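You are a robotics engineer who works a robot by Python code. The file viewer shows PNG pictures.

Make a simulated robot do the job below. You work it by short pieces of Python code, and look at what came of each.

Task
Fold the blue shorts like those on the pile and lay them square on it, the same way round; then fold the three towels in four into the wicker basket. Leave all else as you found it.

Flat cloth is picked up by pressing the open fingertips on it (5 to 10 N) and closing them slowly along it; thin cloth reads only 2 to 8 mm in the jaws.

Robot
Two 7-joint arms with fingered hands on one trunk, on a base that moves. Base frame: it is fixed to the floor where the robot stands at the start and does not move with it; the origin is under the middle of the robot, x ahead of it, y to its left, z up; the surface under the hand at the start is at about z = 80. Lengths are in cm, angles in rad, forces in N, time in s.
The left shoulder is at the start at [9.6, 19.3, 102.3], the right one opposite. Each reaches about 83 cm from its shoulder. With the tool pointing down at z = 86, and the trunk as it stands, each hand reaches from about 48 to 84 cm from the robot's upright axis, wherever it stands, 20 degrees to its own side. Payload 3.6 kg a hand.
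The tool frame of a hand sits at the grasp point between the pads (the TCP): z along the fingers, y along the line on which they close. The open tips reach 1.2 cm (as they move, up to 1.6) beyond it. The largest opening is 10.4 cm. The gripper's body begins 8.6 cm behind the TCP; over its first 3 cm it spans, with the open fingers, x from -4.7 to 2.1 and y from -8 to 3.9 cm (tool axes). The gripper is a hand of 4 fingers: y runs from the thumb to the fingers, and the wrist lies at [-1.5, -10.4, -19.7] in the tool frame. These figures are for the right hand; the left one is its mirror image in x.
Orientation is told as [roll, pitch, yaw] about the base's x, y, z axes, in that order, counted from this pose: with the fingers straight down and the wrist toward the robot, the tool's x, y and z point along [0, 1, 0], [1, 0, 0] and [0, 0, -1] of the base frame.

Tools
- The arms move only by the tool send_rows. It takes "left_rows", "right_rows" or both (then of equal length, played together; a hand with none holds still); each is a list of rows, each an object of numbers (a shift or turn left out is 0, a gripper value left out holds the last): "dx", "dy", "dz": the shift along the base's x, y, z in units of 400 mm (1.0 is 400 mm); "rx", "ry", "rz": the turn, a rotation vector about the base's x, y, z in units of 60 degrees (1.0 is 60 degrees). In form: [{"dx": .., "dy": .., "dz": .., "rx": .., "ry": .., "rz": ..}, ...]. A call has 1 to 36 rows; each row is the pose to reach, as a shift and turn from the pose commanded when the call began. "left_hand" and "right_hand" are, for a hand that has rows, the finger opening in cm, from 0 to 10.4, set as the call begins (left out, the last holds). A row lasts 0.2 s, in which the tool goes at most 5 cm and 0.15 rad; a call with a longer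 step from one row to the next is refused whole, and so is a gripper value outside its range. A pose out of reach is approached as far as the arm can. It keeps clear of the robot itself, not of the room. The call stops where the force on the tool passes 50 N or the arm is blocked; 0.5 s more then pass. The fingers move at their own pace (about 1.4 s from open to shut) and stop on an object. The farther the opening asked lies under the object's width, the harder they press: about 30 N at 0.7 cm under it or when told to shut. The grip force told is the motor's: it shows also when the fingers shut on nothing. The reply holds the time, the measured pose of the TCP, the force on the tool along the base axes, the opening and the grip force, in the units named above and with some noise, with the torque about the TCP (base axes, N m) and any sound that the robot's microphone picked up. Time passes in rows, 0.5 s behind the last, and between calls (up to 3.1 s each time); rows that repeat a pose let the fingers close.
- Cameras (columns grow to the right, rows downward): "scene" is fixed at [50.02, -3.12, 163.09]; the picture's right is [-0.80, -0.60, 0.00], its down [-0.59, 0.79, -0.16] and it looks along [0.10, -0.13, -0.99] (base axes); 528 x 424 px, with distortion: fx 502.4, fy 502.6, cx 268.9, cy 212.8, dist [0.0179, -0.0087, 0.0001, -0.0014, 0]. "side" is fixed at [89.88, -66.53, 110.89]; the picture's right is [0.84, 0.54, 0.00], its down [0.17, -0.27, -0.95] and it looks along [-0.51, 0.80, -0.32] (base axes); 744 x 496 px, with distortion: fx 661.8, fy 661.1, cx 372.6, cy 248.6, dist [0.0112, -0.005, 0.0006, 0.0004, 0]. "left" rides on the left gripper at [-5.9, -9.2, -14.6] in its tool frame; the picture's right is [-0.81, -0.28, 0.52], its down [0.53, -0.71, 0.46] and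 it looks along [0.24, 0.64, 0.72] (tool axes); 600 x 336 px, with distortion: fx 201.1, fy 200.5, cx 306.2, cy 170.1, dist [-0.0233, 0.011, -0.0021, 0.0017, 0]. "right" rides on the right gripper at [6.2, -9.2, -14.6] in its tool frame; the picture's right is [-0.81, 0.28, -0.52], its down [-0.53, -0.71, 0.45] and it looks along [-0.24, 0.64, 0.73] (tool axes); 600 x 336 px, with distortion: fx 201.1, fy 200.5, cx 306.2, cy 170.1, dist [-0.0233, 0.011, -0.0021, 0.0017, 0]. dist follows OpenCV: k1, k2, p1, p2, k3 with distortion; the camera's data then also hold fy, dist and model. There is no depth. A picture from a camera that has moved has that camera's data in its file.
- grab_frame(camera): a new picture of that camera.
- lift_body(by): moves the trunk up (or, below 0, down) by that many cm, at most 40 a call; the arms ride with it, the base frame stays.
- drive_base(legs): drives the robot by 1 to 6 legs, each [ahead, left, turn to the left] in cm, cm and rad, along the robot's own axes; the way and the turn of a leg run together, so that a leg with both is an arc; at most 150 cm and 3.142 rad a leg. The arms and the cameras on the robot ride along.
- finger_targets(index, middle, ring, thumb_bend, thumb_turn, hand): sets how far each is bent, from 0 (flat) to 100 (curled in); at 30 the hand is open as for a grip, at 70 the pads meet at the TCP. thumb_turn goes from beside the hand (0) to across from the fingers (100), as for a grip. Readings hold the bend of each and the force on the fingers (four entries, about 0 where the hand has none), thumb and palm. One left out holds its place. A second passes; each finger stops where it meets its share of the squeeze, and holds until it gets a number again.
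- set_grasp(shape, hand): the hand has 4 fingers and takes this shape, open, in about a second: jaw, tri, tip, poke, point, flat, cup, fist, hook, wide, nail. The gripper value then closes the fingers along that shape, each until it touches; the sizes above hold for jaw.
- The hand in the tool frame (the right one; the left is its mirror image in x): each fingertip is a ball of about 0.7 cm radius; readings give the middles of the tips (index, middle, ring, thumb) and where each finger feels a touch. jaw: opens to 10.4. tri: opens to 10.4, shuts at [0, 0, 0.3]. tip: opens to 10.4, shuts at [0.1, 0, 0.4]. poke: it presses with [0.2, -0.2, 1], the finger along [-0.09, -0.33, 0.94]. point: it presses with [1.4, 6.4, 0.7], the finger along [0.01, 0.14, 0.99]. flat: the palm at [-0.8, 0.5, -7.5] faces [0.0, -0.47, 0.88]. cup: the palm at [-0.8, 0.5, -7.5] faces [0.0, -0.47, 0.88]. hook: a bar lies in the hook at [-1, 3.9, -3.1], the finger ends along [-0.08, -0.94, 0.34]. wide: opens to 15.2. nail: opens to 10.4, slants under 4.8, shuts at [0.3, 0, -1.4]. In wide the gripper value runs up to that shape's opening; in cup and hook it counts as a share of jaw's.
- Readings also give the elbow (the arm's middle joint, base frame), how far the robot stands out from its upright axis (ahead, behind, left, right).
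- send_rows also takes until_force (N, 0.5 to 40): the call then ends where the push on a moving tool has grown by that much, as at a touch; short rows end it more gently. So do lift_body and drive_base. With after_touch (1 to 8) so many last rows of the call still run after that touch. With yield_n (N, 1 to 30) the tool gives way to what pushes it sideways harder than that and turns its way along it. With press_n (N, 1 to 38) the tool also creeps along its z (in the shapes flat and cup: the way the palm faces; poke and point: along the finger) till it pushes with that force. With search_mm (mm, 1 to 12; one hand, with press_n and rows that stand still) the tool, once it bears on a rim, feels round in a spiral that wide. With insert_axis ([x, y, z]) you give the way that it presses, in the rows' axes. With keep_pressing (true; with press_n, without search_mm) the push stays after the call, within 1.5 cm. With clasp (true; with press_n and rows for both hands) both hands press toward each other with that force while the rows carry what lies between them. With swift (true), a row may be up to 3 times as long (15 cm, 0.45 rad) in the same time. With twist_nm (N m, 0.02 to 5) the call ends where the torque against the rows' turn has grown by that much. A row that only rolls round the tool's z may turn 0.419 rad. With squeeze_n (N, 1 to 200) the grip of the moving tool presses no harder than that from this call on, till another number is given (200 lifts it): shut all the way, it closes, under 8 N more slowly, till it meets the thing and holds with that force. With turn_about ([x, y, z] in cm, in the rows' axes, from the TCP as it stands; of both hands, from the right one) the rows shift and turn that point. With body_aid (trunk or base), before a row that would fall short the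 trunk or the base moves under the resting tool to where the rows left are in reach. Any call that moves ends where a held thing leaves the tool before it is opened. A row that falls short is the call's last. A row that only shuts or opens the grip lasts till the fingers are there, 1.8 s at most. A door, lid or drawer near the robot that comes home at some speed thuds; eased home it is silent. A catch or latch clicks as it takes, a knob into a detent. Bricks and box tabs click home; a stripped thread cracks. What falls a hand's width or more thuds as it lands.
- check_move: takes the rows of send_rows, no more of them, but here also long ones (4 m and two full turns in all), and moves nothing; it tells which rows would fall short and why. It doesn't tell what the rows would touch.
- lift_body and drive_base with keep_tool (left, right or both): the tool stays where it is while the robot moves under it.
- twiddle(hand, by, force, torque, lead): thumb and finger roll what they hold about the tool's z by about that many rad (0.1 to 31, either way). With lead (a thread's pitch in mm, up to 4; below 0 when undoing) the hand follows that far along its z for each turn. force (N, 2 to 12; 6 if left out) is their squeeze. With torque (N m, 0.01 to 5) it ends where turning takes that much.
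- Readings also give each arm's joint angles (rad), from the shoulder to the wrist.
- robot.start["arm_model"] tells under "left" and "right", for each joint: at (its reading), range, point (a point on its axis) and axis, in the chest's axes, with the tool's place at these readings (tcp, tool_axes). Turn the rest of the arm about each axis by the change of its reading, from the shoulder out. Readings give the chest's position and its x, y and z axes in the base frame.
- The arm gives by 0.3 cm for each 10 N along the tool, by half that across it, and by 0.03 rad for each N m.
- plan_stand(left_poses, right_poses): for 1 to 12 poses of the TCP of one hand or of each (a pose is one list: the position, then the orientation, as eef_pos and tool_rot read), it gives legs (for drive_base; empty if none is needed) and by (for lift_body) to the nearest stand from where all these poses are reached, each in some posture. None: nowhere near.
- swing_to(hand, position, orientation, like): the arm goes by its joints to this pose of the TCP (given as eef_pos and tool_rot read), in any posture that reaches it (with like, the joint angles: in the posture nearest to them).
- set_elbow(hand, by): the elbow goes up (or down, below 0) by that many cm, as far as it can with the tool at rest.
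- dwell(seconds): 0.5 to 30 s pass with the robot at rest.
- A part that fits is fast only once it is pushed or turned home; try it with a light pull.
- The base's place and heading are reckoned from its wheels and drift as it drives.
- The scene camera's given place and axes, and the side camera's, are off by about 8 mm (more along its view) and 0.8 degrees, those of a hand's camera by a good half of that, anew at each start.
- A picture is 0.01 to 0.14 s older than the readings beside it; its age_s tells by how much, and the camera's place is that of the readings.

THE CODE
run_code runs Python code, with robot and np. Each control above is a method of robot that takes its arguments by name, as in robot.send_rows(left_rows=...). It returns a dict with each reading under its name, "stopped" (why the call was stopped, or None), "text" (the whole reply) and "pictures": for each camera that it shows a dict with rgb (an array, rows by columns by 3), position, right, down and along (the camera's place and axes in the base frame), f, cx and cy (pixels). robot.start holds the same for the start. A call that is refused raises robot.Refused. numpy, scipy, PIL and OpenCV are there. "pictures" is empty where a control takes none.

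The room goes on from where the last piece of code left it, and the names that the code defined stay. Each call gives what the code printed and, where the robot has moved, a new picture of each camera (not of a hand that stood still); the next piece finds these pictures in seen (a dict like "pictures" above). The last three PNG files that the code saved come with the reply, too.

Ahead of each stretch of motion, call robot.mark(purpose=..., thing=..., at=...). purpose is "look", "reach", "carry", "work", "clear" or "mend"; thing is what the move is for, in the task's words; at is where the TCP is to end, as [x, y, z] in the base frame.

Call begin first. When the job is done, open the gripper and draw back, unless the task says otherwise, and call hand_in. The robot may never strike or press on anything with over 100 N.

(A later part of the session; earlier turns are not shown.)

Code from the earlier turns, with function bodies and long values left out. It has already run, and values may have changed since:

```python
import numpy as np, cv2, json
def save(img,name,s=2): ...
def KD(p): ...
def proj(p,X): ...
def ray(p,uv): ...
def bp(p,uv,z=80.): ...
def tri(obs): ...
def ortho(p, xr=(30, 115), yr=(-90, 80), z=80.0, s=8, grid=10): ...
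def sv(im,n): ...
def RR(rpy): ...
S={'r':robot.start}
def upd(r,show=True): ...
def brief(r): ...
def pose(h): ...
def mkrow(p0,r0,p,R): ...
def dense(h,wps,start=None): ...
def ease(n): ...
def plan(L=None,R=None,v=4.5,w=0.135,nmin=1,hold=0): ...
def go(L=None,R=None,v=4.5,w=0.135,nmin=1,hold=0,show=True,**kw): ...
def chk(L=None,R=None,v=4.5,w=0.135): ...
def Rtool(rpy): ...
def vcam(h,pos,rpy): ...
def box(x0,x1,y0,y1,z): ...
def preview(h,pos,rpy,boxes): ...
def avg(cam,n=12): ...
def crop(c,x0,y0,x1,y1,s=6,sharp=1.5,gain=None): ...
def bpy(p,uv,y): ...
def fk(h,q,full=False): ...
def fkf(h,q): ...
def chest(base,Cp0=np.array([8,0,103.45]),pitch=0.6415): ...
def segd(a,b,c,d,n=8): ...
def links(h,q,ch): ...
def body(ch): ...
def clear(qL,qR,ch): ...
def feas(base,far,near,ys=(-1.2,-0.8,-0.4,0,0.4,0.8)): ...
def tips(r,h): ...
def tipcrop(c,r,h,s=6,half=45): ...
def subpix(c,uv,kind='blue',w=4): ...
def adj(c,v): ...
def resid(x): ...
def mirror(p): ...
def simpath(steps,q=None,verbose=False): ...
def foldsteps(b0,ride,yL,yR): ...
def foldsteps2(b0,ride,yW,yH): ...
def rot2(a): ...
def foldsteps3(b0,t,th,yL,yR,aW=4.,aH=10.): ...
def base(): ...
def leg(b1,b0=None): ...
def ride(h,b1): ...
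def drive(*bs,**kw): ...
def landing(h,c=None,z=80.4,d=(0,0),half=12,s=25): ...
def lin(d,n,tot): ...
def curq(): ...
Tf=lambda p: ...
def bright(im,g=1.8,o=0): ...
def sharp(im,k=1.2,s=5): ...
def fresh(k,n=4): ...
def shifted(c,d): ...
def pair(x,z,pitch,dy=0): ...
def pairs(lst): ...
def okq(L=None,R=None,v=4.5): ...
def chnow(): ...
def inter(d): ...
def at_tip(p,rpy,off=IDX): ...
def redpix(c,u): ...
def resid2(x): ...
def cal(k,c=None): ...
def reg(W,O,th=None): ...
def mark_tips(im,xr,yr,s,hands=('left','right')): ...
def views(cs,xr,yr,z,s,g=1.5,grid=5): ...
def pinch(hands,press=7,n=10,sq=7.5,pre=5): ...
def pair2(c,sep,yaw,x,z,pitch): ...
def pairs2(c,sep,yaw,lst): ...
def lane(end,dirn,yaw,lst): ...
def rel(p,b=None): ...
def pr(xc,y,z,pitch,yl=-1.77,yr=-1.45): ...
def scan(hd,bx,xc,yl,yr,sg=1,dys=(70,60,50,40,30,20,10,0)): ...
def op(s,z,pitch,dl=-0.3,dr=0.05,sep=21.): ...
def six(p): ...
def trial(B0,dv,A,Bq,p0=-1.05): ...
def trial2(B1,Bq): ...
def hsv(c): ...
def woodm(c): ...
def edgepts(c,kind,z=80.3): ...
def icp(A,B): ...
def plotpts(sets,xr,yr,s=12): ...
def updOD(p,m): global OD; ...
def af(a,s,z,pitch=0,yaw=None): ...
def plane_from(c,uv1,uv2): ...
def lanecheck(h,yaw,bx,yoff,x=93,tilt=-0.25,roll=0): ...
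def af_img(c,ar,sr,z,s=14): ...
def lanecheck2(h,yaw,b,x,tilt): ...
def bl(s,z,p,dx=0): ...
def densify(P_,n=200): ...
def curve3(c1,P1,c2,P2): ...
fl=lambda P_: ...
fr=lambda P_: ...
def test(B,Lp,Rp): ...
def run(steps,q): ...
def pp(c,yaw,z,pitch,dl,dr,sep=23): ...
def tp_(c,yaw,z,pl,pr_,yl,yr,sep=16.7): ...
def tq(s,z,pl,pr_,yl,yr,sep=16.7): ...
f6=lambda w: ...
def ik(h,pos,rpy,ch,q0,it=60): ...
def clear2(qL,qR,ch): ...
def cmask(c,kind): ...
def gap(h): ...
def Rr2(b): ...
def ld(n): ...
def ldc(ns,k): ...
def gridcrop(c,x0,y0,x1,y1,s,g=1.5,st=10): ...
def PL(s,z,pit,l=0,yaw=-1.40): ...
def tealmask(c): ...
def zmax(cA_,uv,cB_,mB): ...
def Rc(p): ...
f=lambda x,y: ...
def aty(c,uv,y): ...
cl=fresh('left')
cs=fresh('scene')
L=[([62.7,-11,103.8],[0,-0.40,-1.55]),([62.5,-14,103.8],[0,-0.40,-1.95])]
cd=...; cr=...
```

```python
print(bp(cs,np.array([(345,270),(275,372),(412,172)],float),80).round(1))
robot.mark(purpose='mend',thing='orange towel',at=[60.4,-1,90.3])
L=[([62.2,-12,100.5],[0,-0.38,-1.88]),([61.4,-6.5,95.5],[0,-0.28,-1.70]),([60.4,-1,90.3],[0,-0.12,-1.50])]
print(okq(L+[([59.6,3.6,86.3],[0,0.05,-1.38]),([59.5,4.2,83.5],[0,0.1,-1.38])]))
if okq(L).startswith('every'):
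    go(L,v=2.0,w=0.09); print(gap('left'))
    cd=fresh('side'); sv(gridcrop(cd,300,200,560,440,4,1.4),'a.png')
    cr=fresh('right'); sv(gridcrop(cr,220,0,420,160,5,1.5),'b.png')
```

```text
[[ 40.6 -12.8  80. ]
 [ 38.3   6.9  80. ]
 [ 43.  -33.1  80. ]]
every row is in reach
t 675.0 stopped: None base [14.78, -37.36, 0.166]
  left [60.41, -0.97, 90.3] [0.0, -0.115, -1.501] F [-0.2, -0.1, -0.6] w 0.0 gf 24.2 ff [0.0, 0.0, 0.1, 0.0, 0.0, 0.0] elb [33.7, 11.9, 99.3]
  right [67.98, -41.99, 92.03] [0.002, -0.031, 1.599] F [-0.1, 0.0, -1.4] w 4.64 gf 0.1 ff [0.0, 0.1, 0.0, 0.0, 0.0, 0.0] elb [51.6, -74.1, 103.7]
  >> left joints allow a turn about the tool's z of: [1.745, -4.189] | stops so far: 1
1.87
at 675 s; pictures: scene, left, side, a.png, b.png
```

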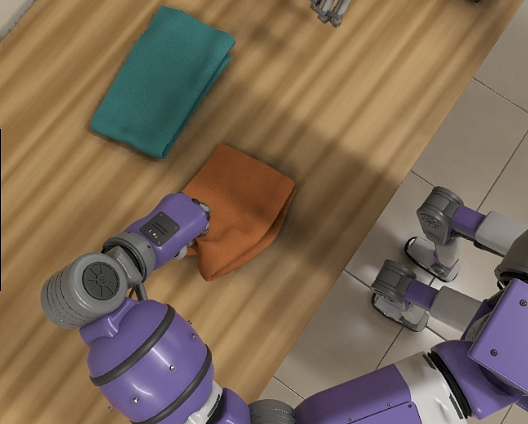

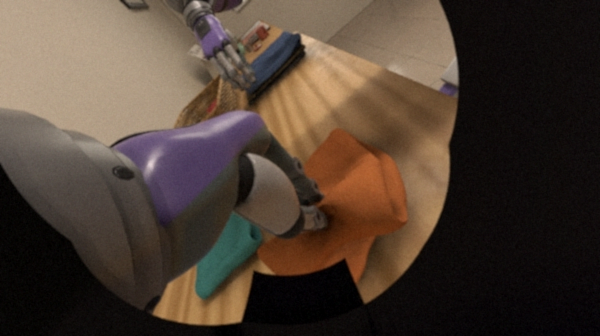

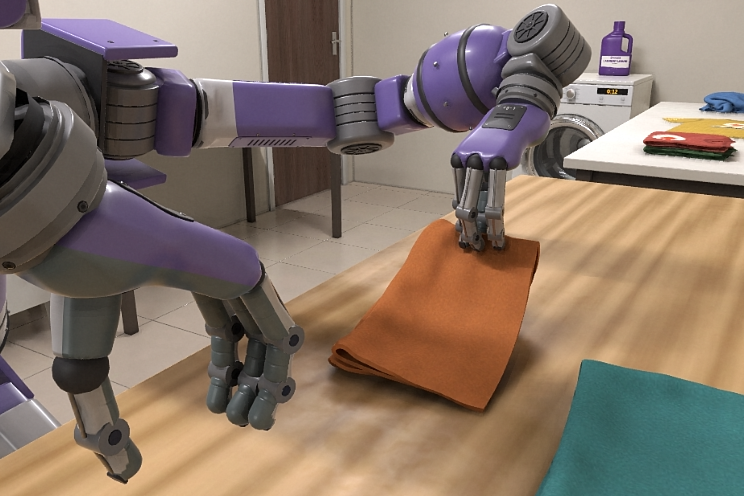

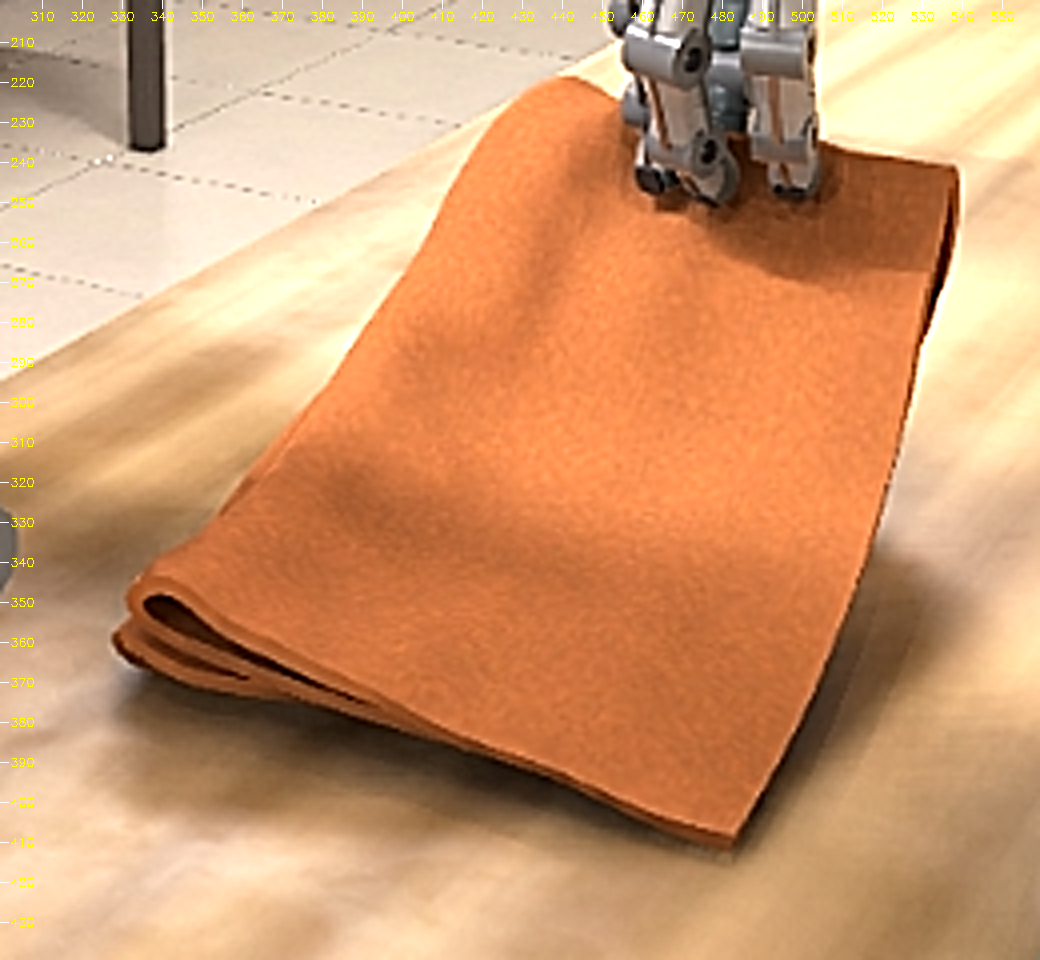

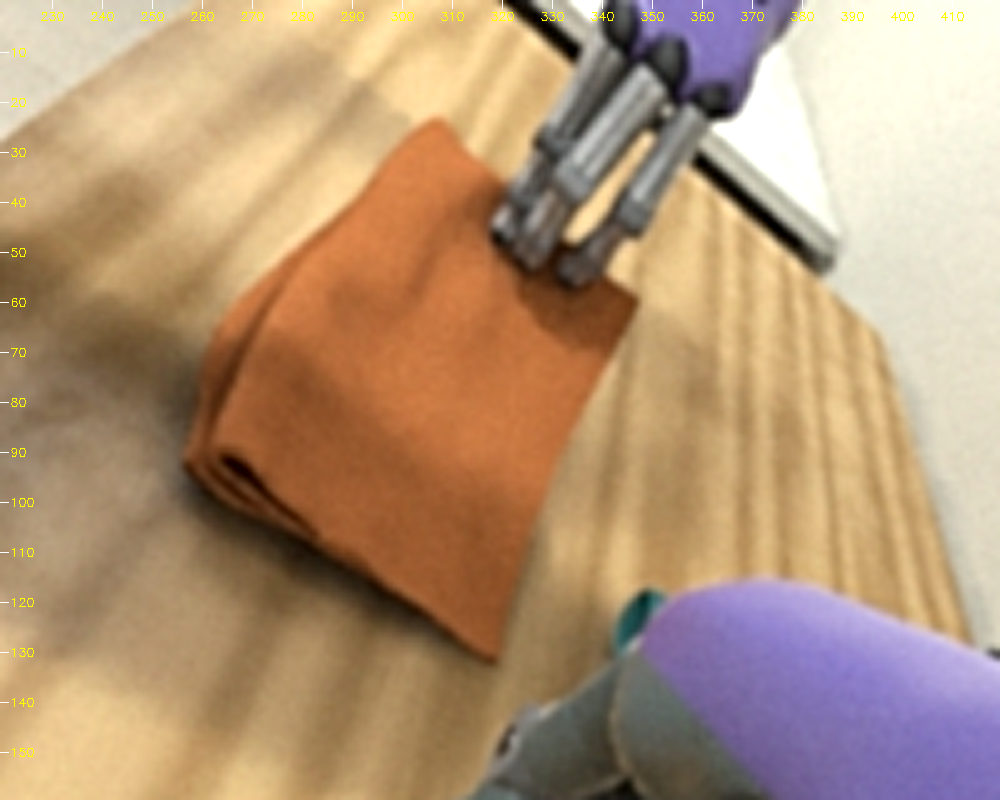

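```python
cl=fresh('left'); cs=fresh('scene')
sv(crop(cl,0,0,600,336,2,0.5,gain=(0,1.5)),'b.png')
sv(gridcrop(cs,160,120,320,300,6,1.4),'c.png')
for n,ud,ur in [('low near',(328,360),(256,92)),('top near',(332,348),(262,90)),('top far',(483,409),(319,132))]:
    X,e=tri([(cd,np.array([ud],float)),(cr,np.array([ur],float))]); print(n,(X+[0,0,.6]).round(1),e)
print(S['r']['text'])
```

```text
low near [ 54.6 -16.3  80.8] [array([[-0.5,  1.1]]), array([[ 0.3, -0.5]])]
top near [ 55.6 -16.8  82.5] [array([[-0.8,  1.9]]), array([[ 0.5, -0.8]])]
top far [ 70.2 -13.7  80.2] [array([[ 0. , -0.1]]), array([[-0.,  0.]])]
time_s: 675.0
left_eef_pos: [60.41, -0.97, 90.3]
left_tool_rot: [0.0, -0.115, -1.501]
left_contact_force: [-0.2, -0.1, -0.6]
left_torque: [-0.06, -0.01, 0.01]
left_gripper_width: 0.0
left_finger_force: 24.2
left_shape: jaw
left_bend: [68.0, 70.0, 72.0, 67.0, 100.0]
left_finger forces: [0.0, 0.0, 0.1, 0.0, 0.0, 0.0]
left_fingertips: [[-0.74, 0.38, 0.51], [0.67, 0.47, 0.49], [2.86, 0.13, -0.01], [0.04, -1.32, 0.39]]
left_joint angles: [1.958, 1.068, -0.962, 1.408, 2.131, -1.707, -1.199]
left_elbow: [33.7, 11.9, 99.3]
right_eef_pos: [67.98, -41.99, 92.03]
right_tool_rot: [0.002, -0.031, 1.599]
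right_contact_force: [-0.1, 0.0, -1.4]
right_torque: [0.11, 0.03, 0.0]
right_gripper_width: 4.64
right_finger_force: 0.1
right_shape: jaw
right_bend: [52.0, 52.0, 52.0, 52.0, 100.0]
right_finger forces: [0.0, 0.1, 0.0, 0.0, 0.0, 0.0]
right_fingertips: [[0.71, 3.0, 0.4], [-1.09, 2.99, 0.41], [-2.73, 3.02, -0.05], [-0.04, -3.11, 0.29]]
right_joint angles: [2.264, 0.918, -1.339, 1.712, 2.039, -1.285, -0.639]
right_elbow: [51.6, -74.1, 103.7]
left joints allow a turn about the tool's z of: [1.745, -4.189]
trunk travel left (down, up): [-24.8, 28.8]
robot x, y, heading: [14.78, -37.36, 0.166]
stands out: [59.0, 29.0, 54.0, 50.0]
chest position: [22.49, -35.94, 103.2]
chest axes: [[0.7897, 0.1263, -0.6003], [-0.1579, 0.9874, 0.0], [0.5928, 0.0948, 0.7998]]
stops so far: 1
at 675 s; pictures: b.png, c.png
```

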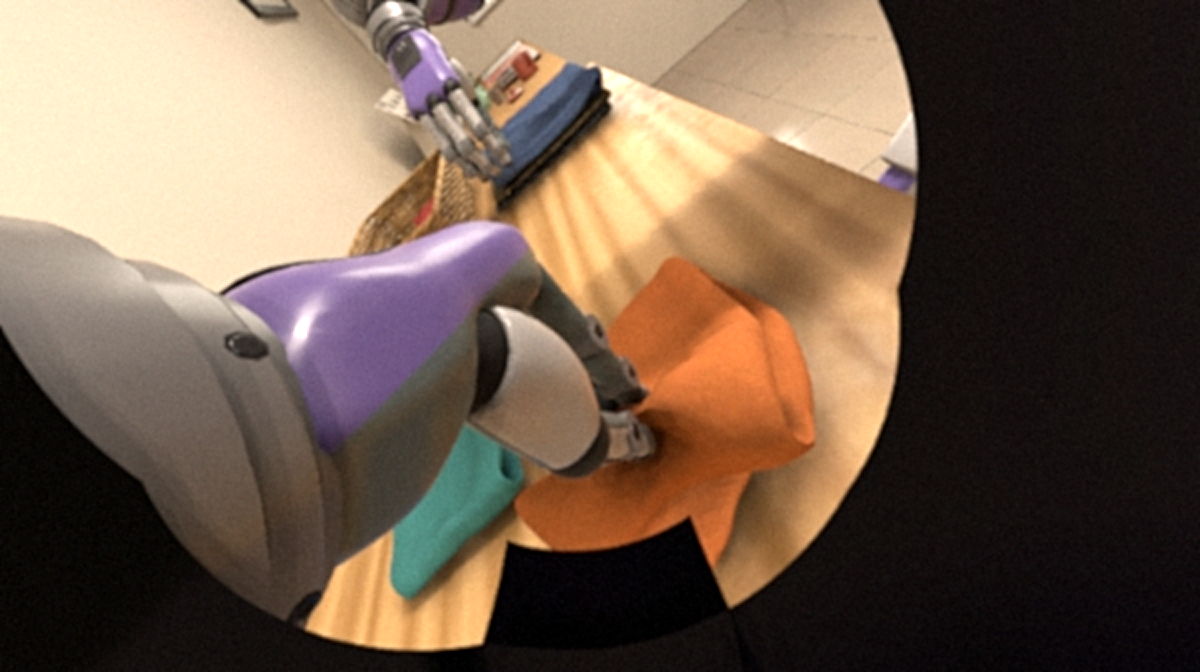

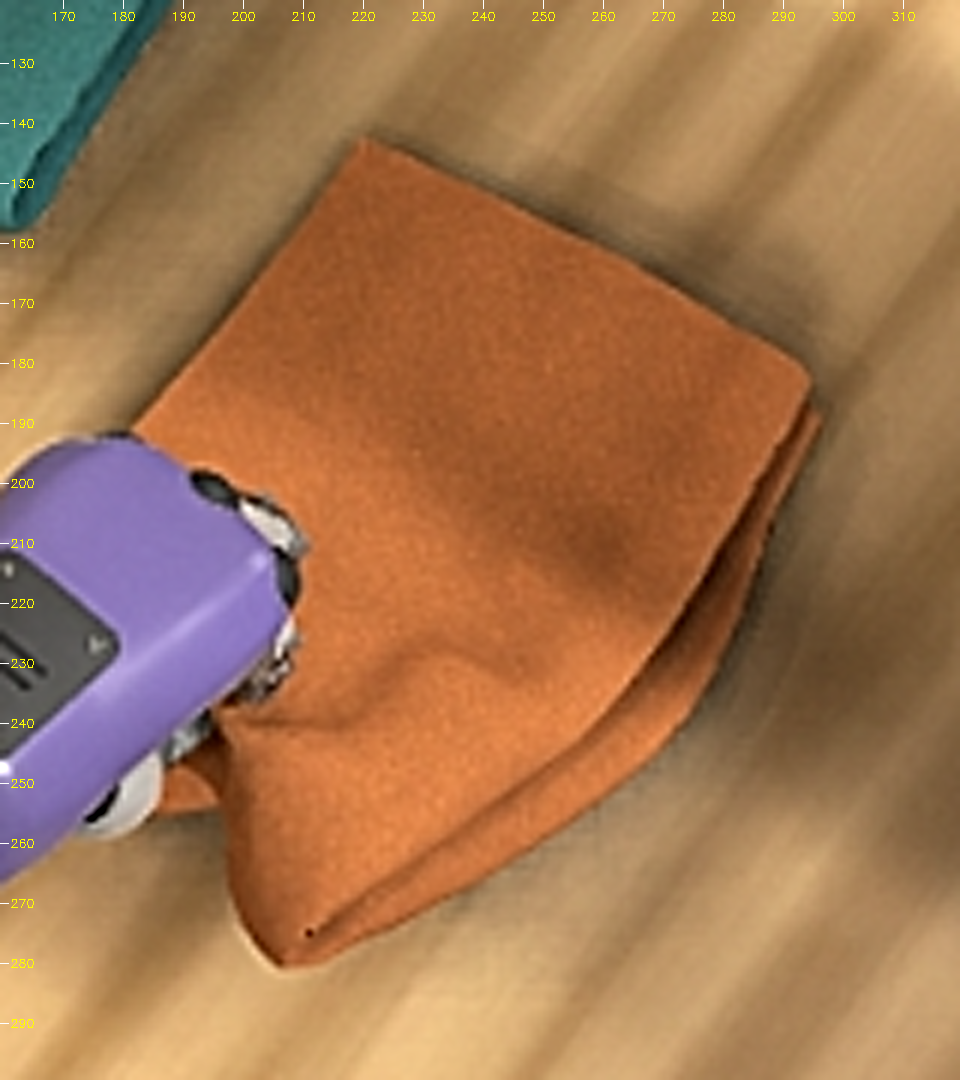

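```python
robot.mark(purpose='mend',thing='orange towel',at=[59.5,3.2,83.6])
L=[([59.6,3.4,87.6],[0,0.02,-1.40]),([59.2,4.9,86.2],[0,0.12,-1.37]),([59.5,3.2,83.6],[0,0.12,-1.37])]
print(okq(L))
if okq(L).startswith('every'):
    go(L,v=1.6,w=0.09); print(gap('left'))
    cd=fresh('side'); sv(gridcrop(cd,320,230,580,440,4,1.4),'a.png')
    cl=fresh('left'); sv(gridcrop(cl,200,100,460,336,4,1.5),'b.png')
    cs=fresh('scene'); sv(gridcrop(cs,130,120,320,320,5,1.4),'c.png')
```

```text
every row is in reach
t 677.2 stopped: None base [14.78, -37.36, 0.166]
  left [59.55, 3.22, 83.7] [0.004, 0.122, -1.368] F [0.2, 1.0, 2.5] w 0.0 gf 24.0 ff [0.0, 0.1, 0.0, 0.0, 0.0, 0.0] elb [31.1, 12.8, 98.7]
  right [67.97, -42.0, 92.03] [0.002, -0.031, 1.599] F [-0.4, 0.2, -1.7] w 4.64 gf 0.1 ff [0.1, 0.1, 0.0, 0.1, 0.0, 0.0] elb [51.6, -74.1, 103.8]
  >> left joints allow a turn about the tool's z of: [2.094, -3.84] | stops so far: 1
1.92
at 677 s; pictures: scene, left, side, a.png, b.png, c.png
```

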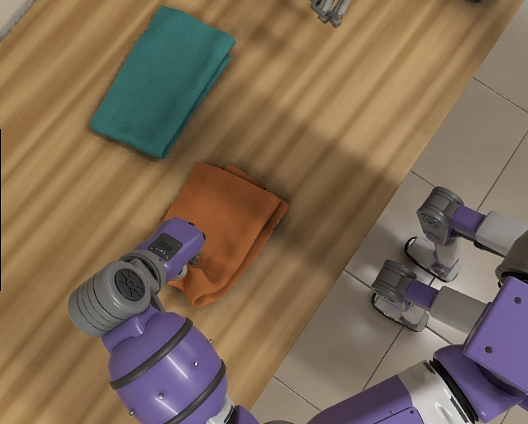

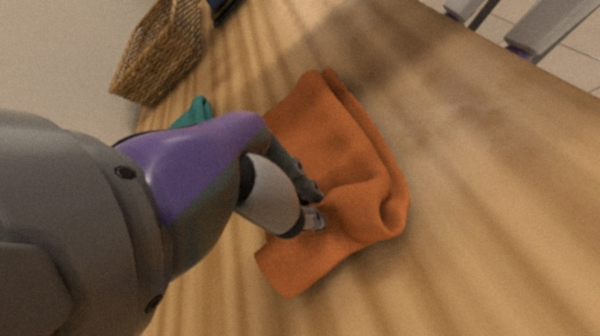

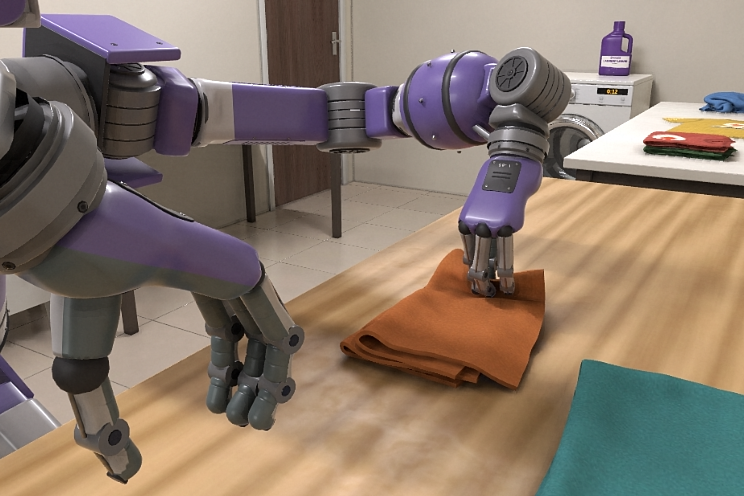

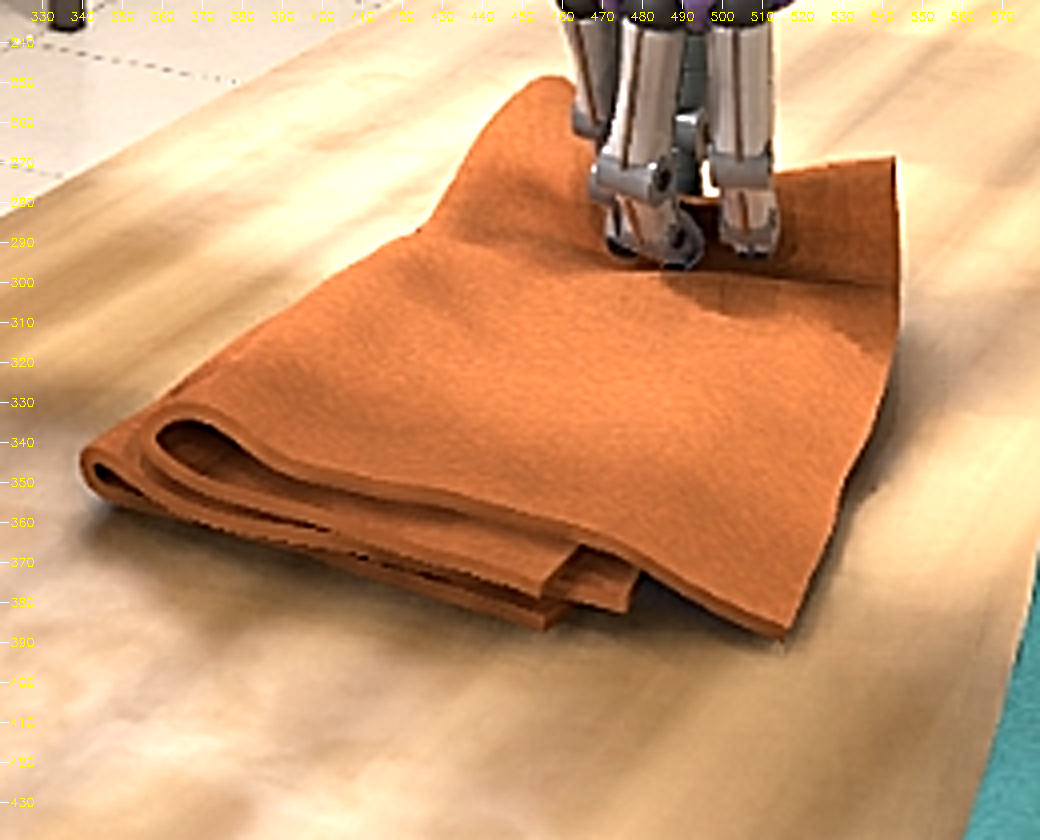

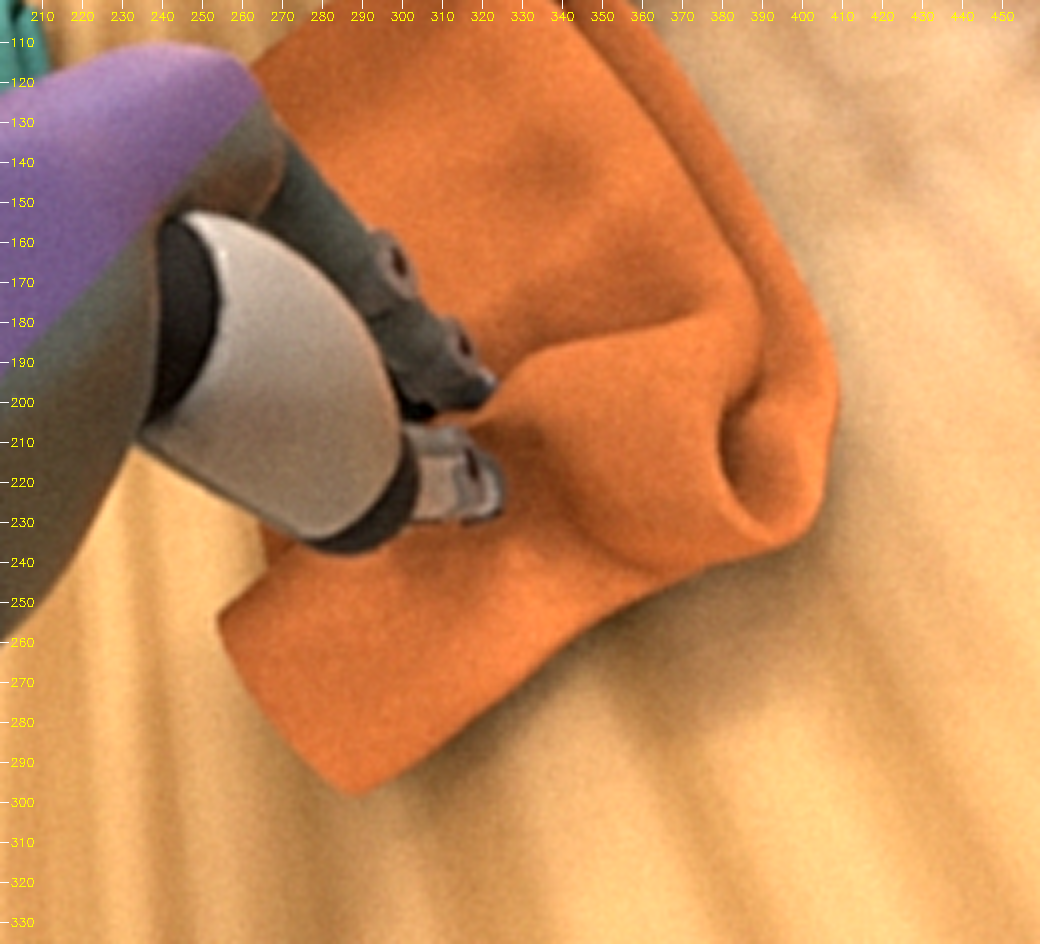

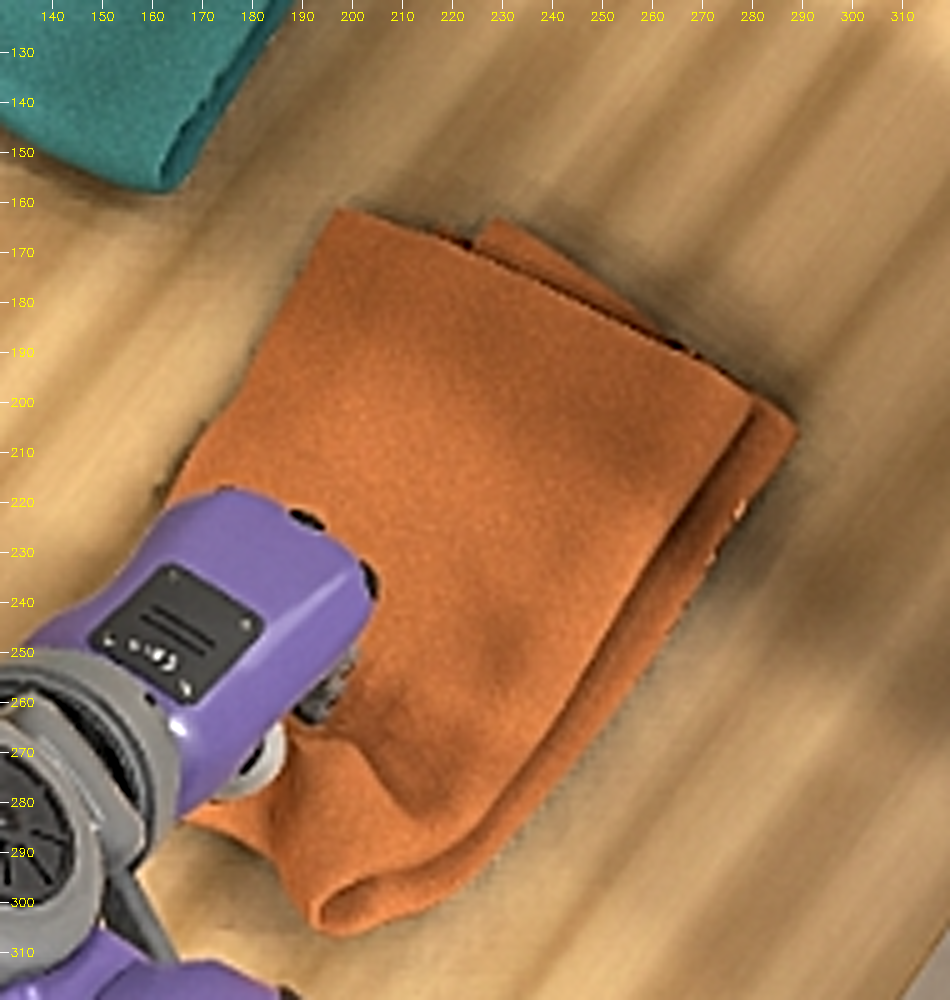

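```python
p,o=pose('left')
robot.mark(purpose='clear',thing='orange towel',at=[59.5,3.2,89])
go([(p+[0,0,0.5],o)],nmin=4,left_hand=5.0,squeeze_n=200)
go([(p+[0,0,2.5],o),(p+[0,-0.5,5.5],[0,0.05,-1.37])],nmin=4,left_hand=8.5)
cd=fresh('side'); sv(gridcrop(cd,320,230,580,440,4,1.4),'a.png')
cl=fresh('left'); sv(gridcrop(cl,200,80,460,336,4,1.5),'b.png')
cs=fresh('scene'); sv(gridcrop(cs,130,120,320,320,5,1.4),'c.png')
```

```text
t 678.9 stopped: None base [14.78, -37.36, 0.166]
  left [59.52, 3.23, 84.07] [0.004, 0.122, -1.37] F [-0.1, 0.3, -0.1] w 5.11 gf 0.0 ff [0.0, 0.0, 0.0, 0.0, 0.1, 0.1] elb [31.1, 12.8, 98.8]
  right [67.97, -41.99, 92.04] [0.002, -0.031, 1.599] F [-0.3, 0.4, -2.1] w 4.64 gf 0.0 ff [0.1, 0.0, 0.0, 0.1, 0.0, 0.1] elb [51.6, -74.1, 103.8]
  >> left joints allow a turn about the tool's z of: [1.92, -3.84] | stops so far: 1
t 680.2 stopped: None base [14.78, -37.36, 0.166]
  left [59.49, 2.71, 89.29] [-0.002, 0.044, -1.367] F [-0.4, 0.0, 0.3] w 8.24 gf 0.0 ff [0.0, 0.1, 0.0, 0.1, 0.1, 0.0] elb [31.8, 12.7, 99.9]
  right [67.97, -41.99, 92.04] [0.002, -0.031, 1.599] F [-0.2, 0.1, -1.9] w 4.64 gf 0.1 ff [0.0, 0.0, 0.0, 0.0, 0.1, 0.0] elb [51.6, -74.1, 103.8]
  >> left joints allow a turn about the tool's z of: [1.92, -4.014] | stops so far: 1
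at 680 s; pictures: scene, left, side, a.png, b.png, c.png
```

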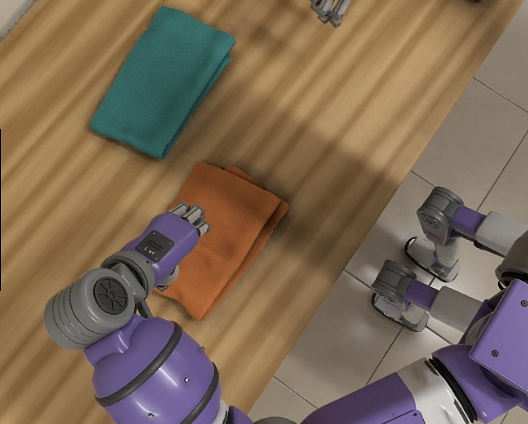

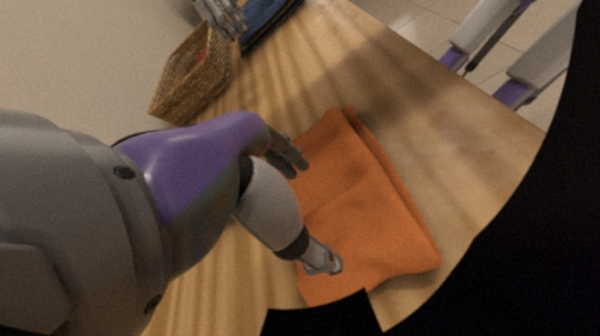

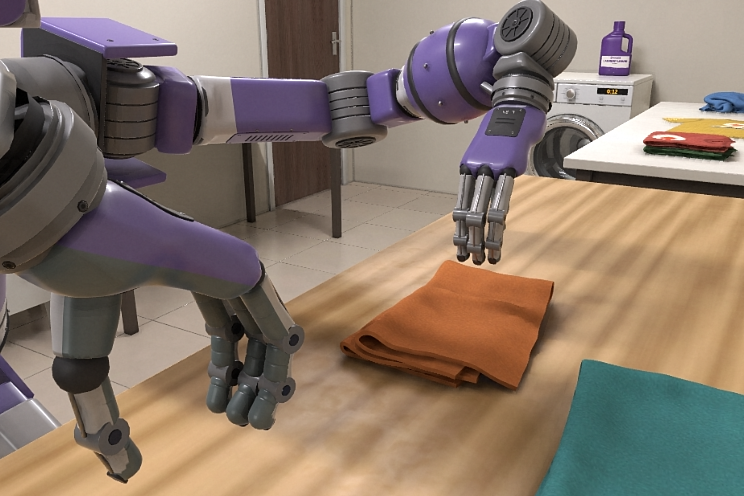

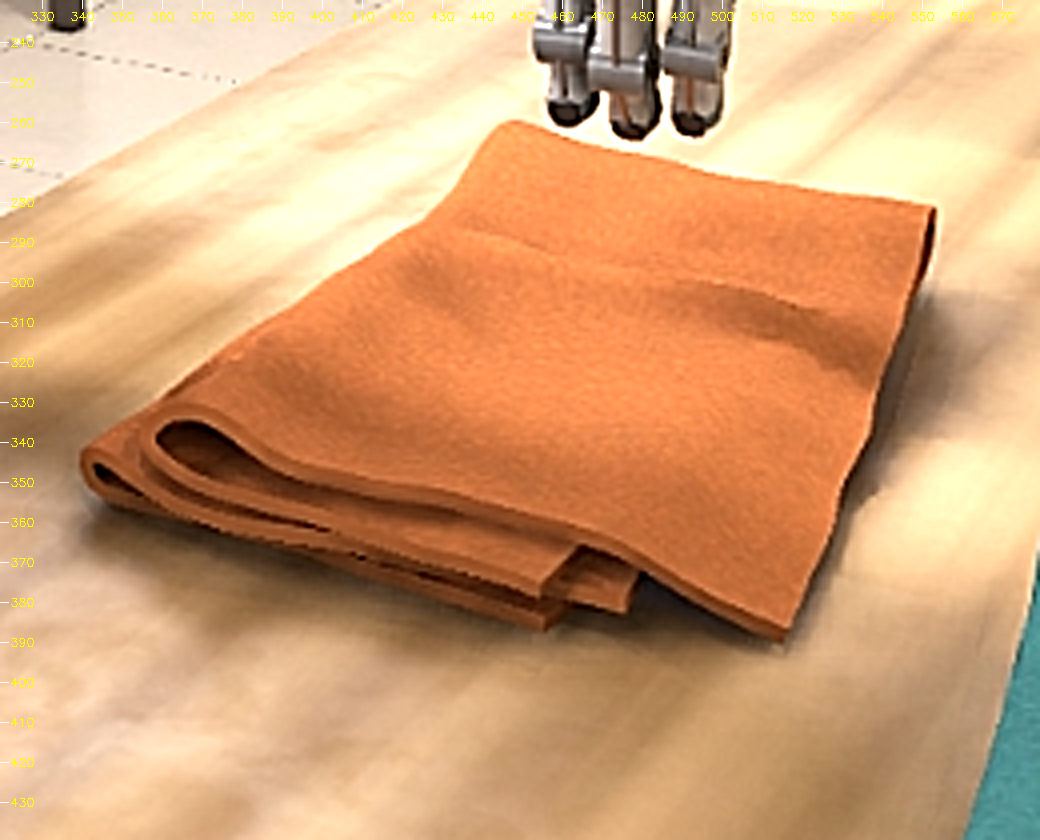

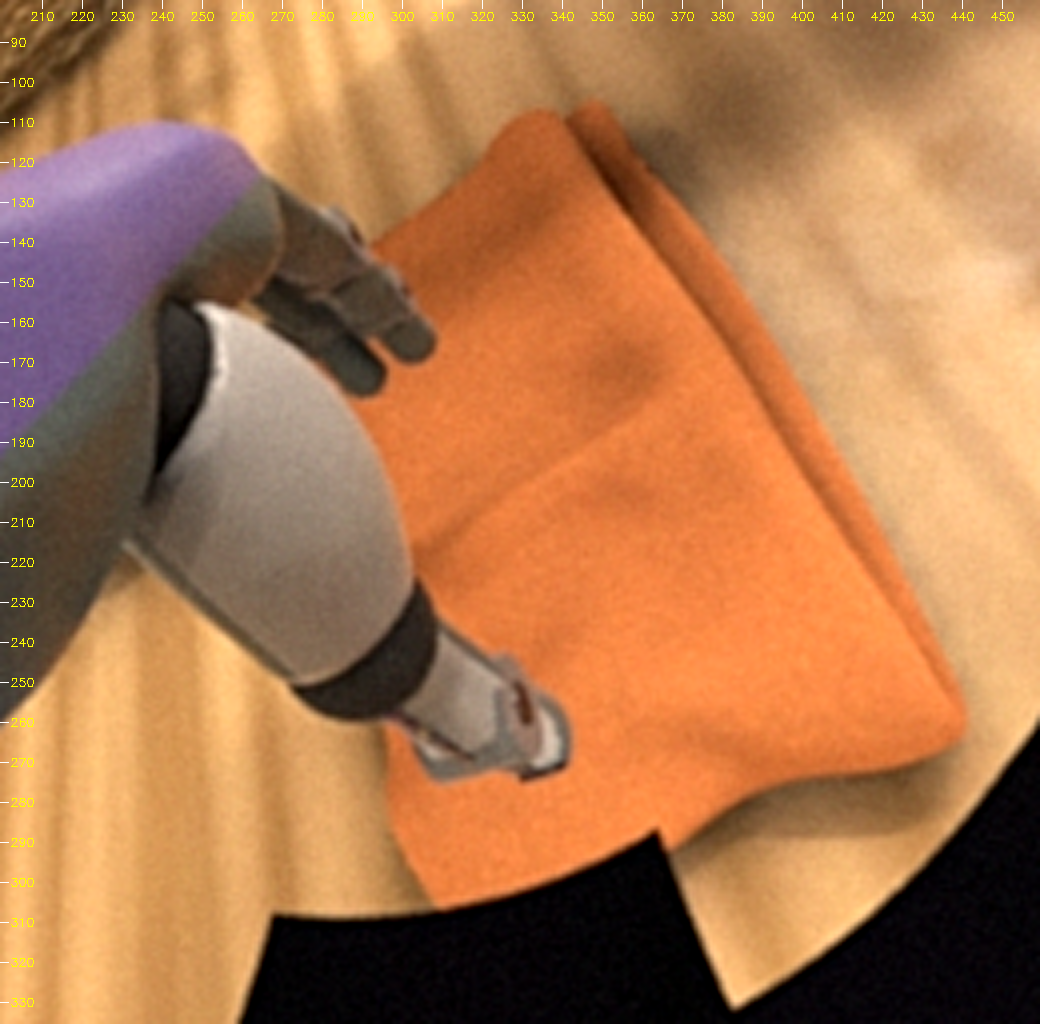

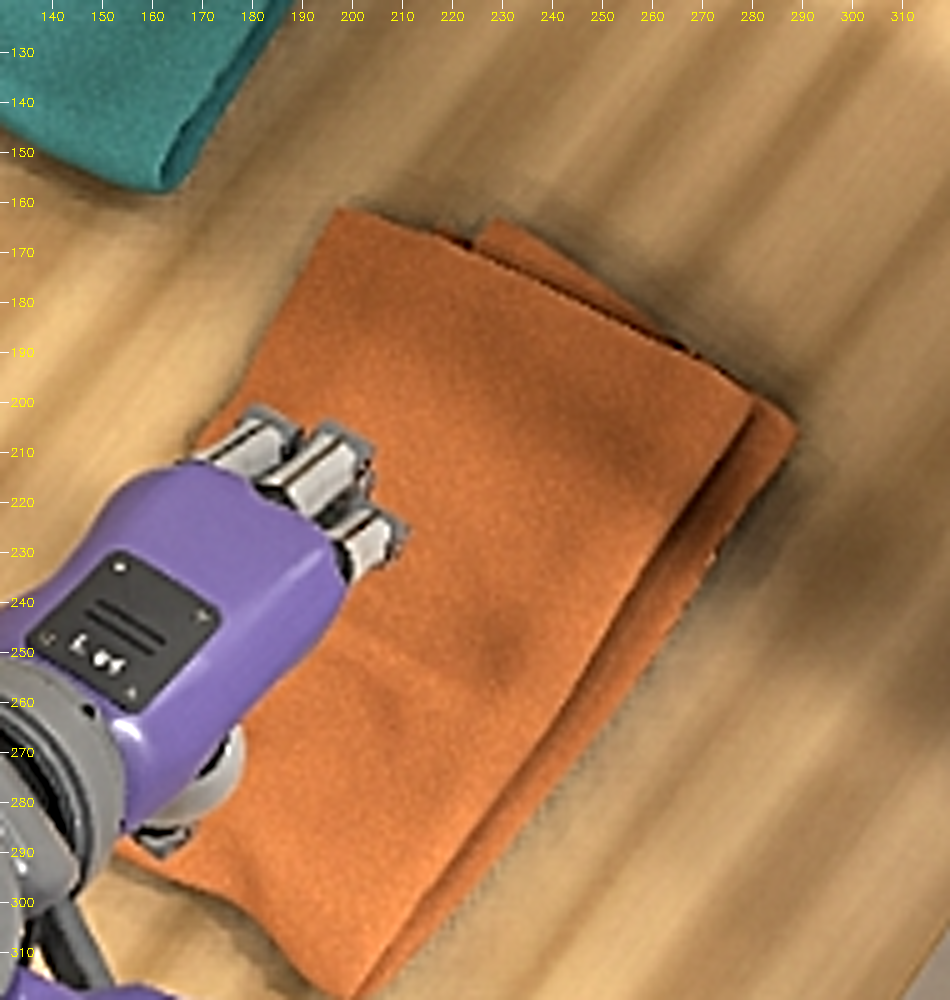

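```python
cr=fresh('right')
sv(views([cs,cd,cl],(45,75),(-20,15),81.7,14,1.3),'a.png')
sv(gridcrop(cr,240,20,380,150,8,1.5),'b.png')
for n,uv,z in [('top far',(197,161),80.4),('D',(229,163),80.3),('low near',(289,205),80.8),('top near',(280,199),82.2),('fold near',(199,319),81.8)]:
    print(n,bp(cs,np.array([uv],float),z).round(1))
X,e=tri([(cd,np.array([(446,260)],float)),(cs,np.array([(199,317)],float))]); print(X,e)
print(bp(cd,np.array([(553,281)],float),82.3))
```

```text
top far [[71.3 -9.8 80.4]]
D [[ 67.  -13.2  80.3]]
low near [[ 54.6 -14.6  80.8]]
top near [[ 56.2 -14.1  82.2]]
fold near [[52.8  8.8 81.8]]
[52.74281406  8.3421873  83.28020372] [array([[ 1.6, -0.2]]), array([[1.3, 0.2]])]
[[65.10480358 12.01375897 82.3       ]]
at 680 s; pictures: a.png, b.png
```

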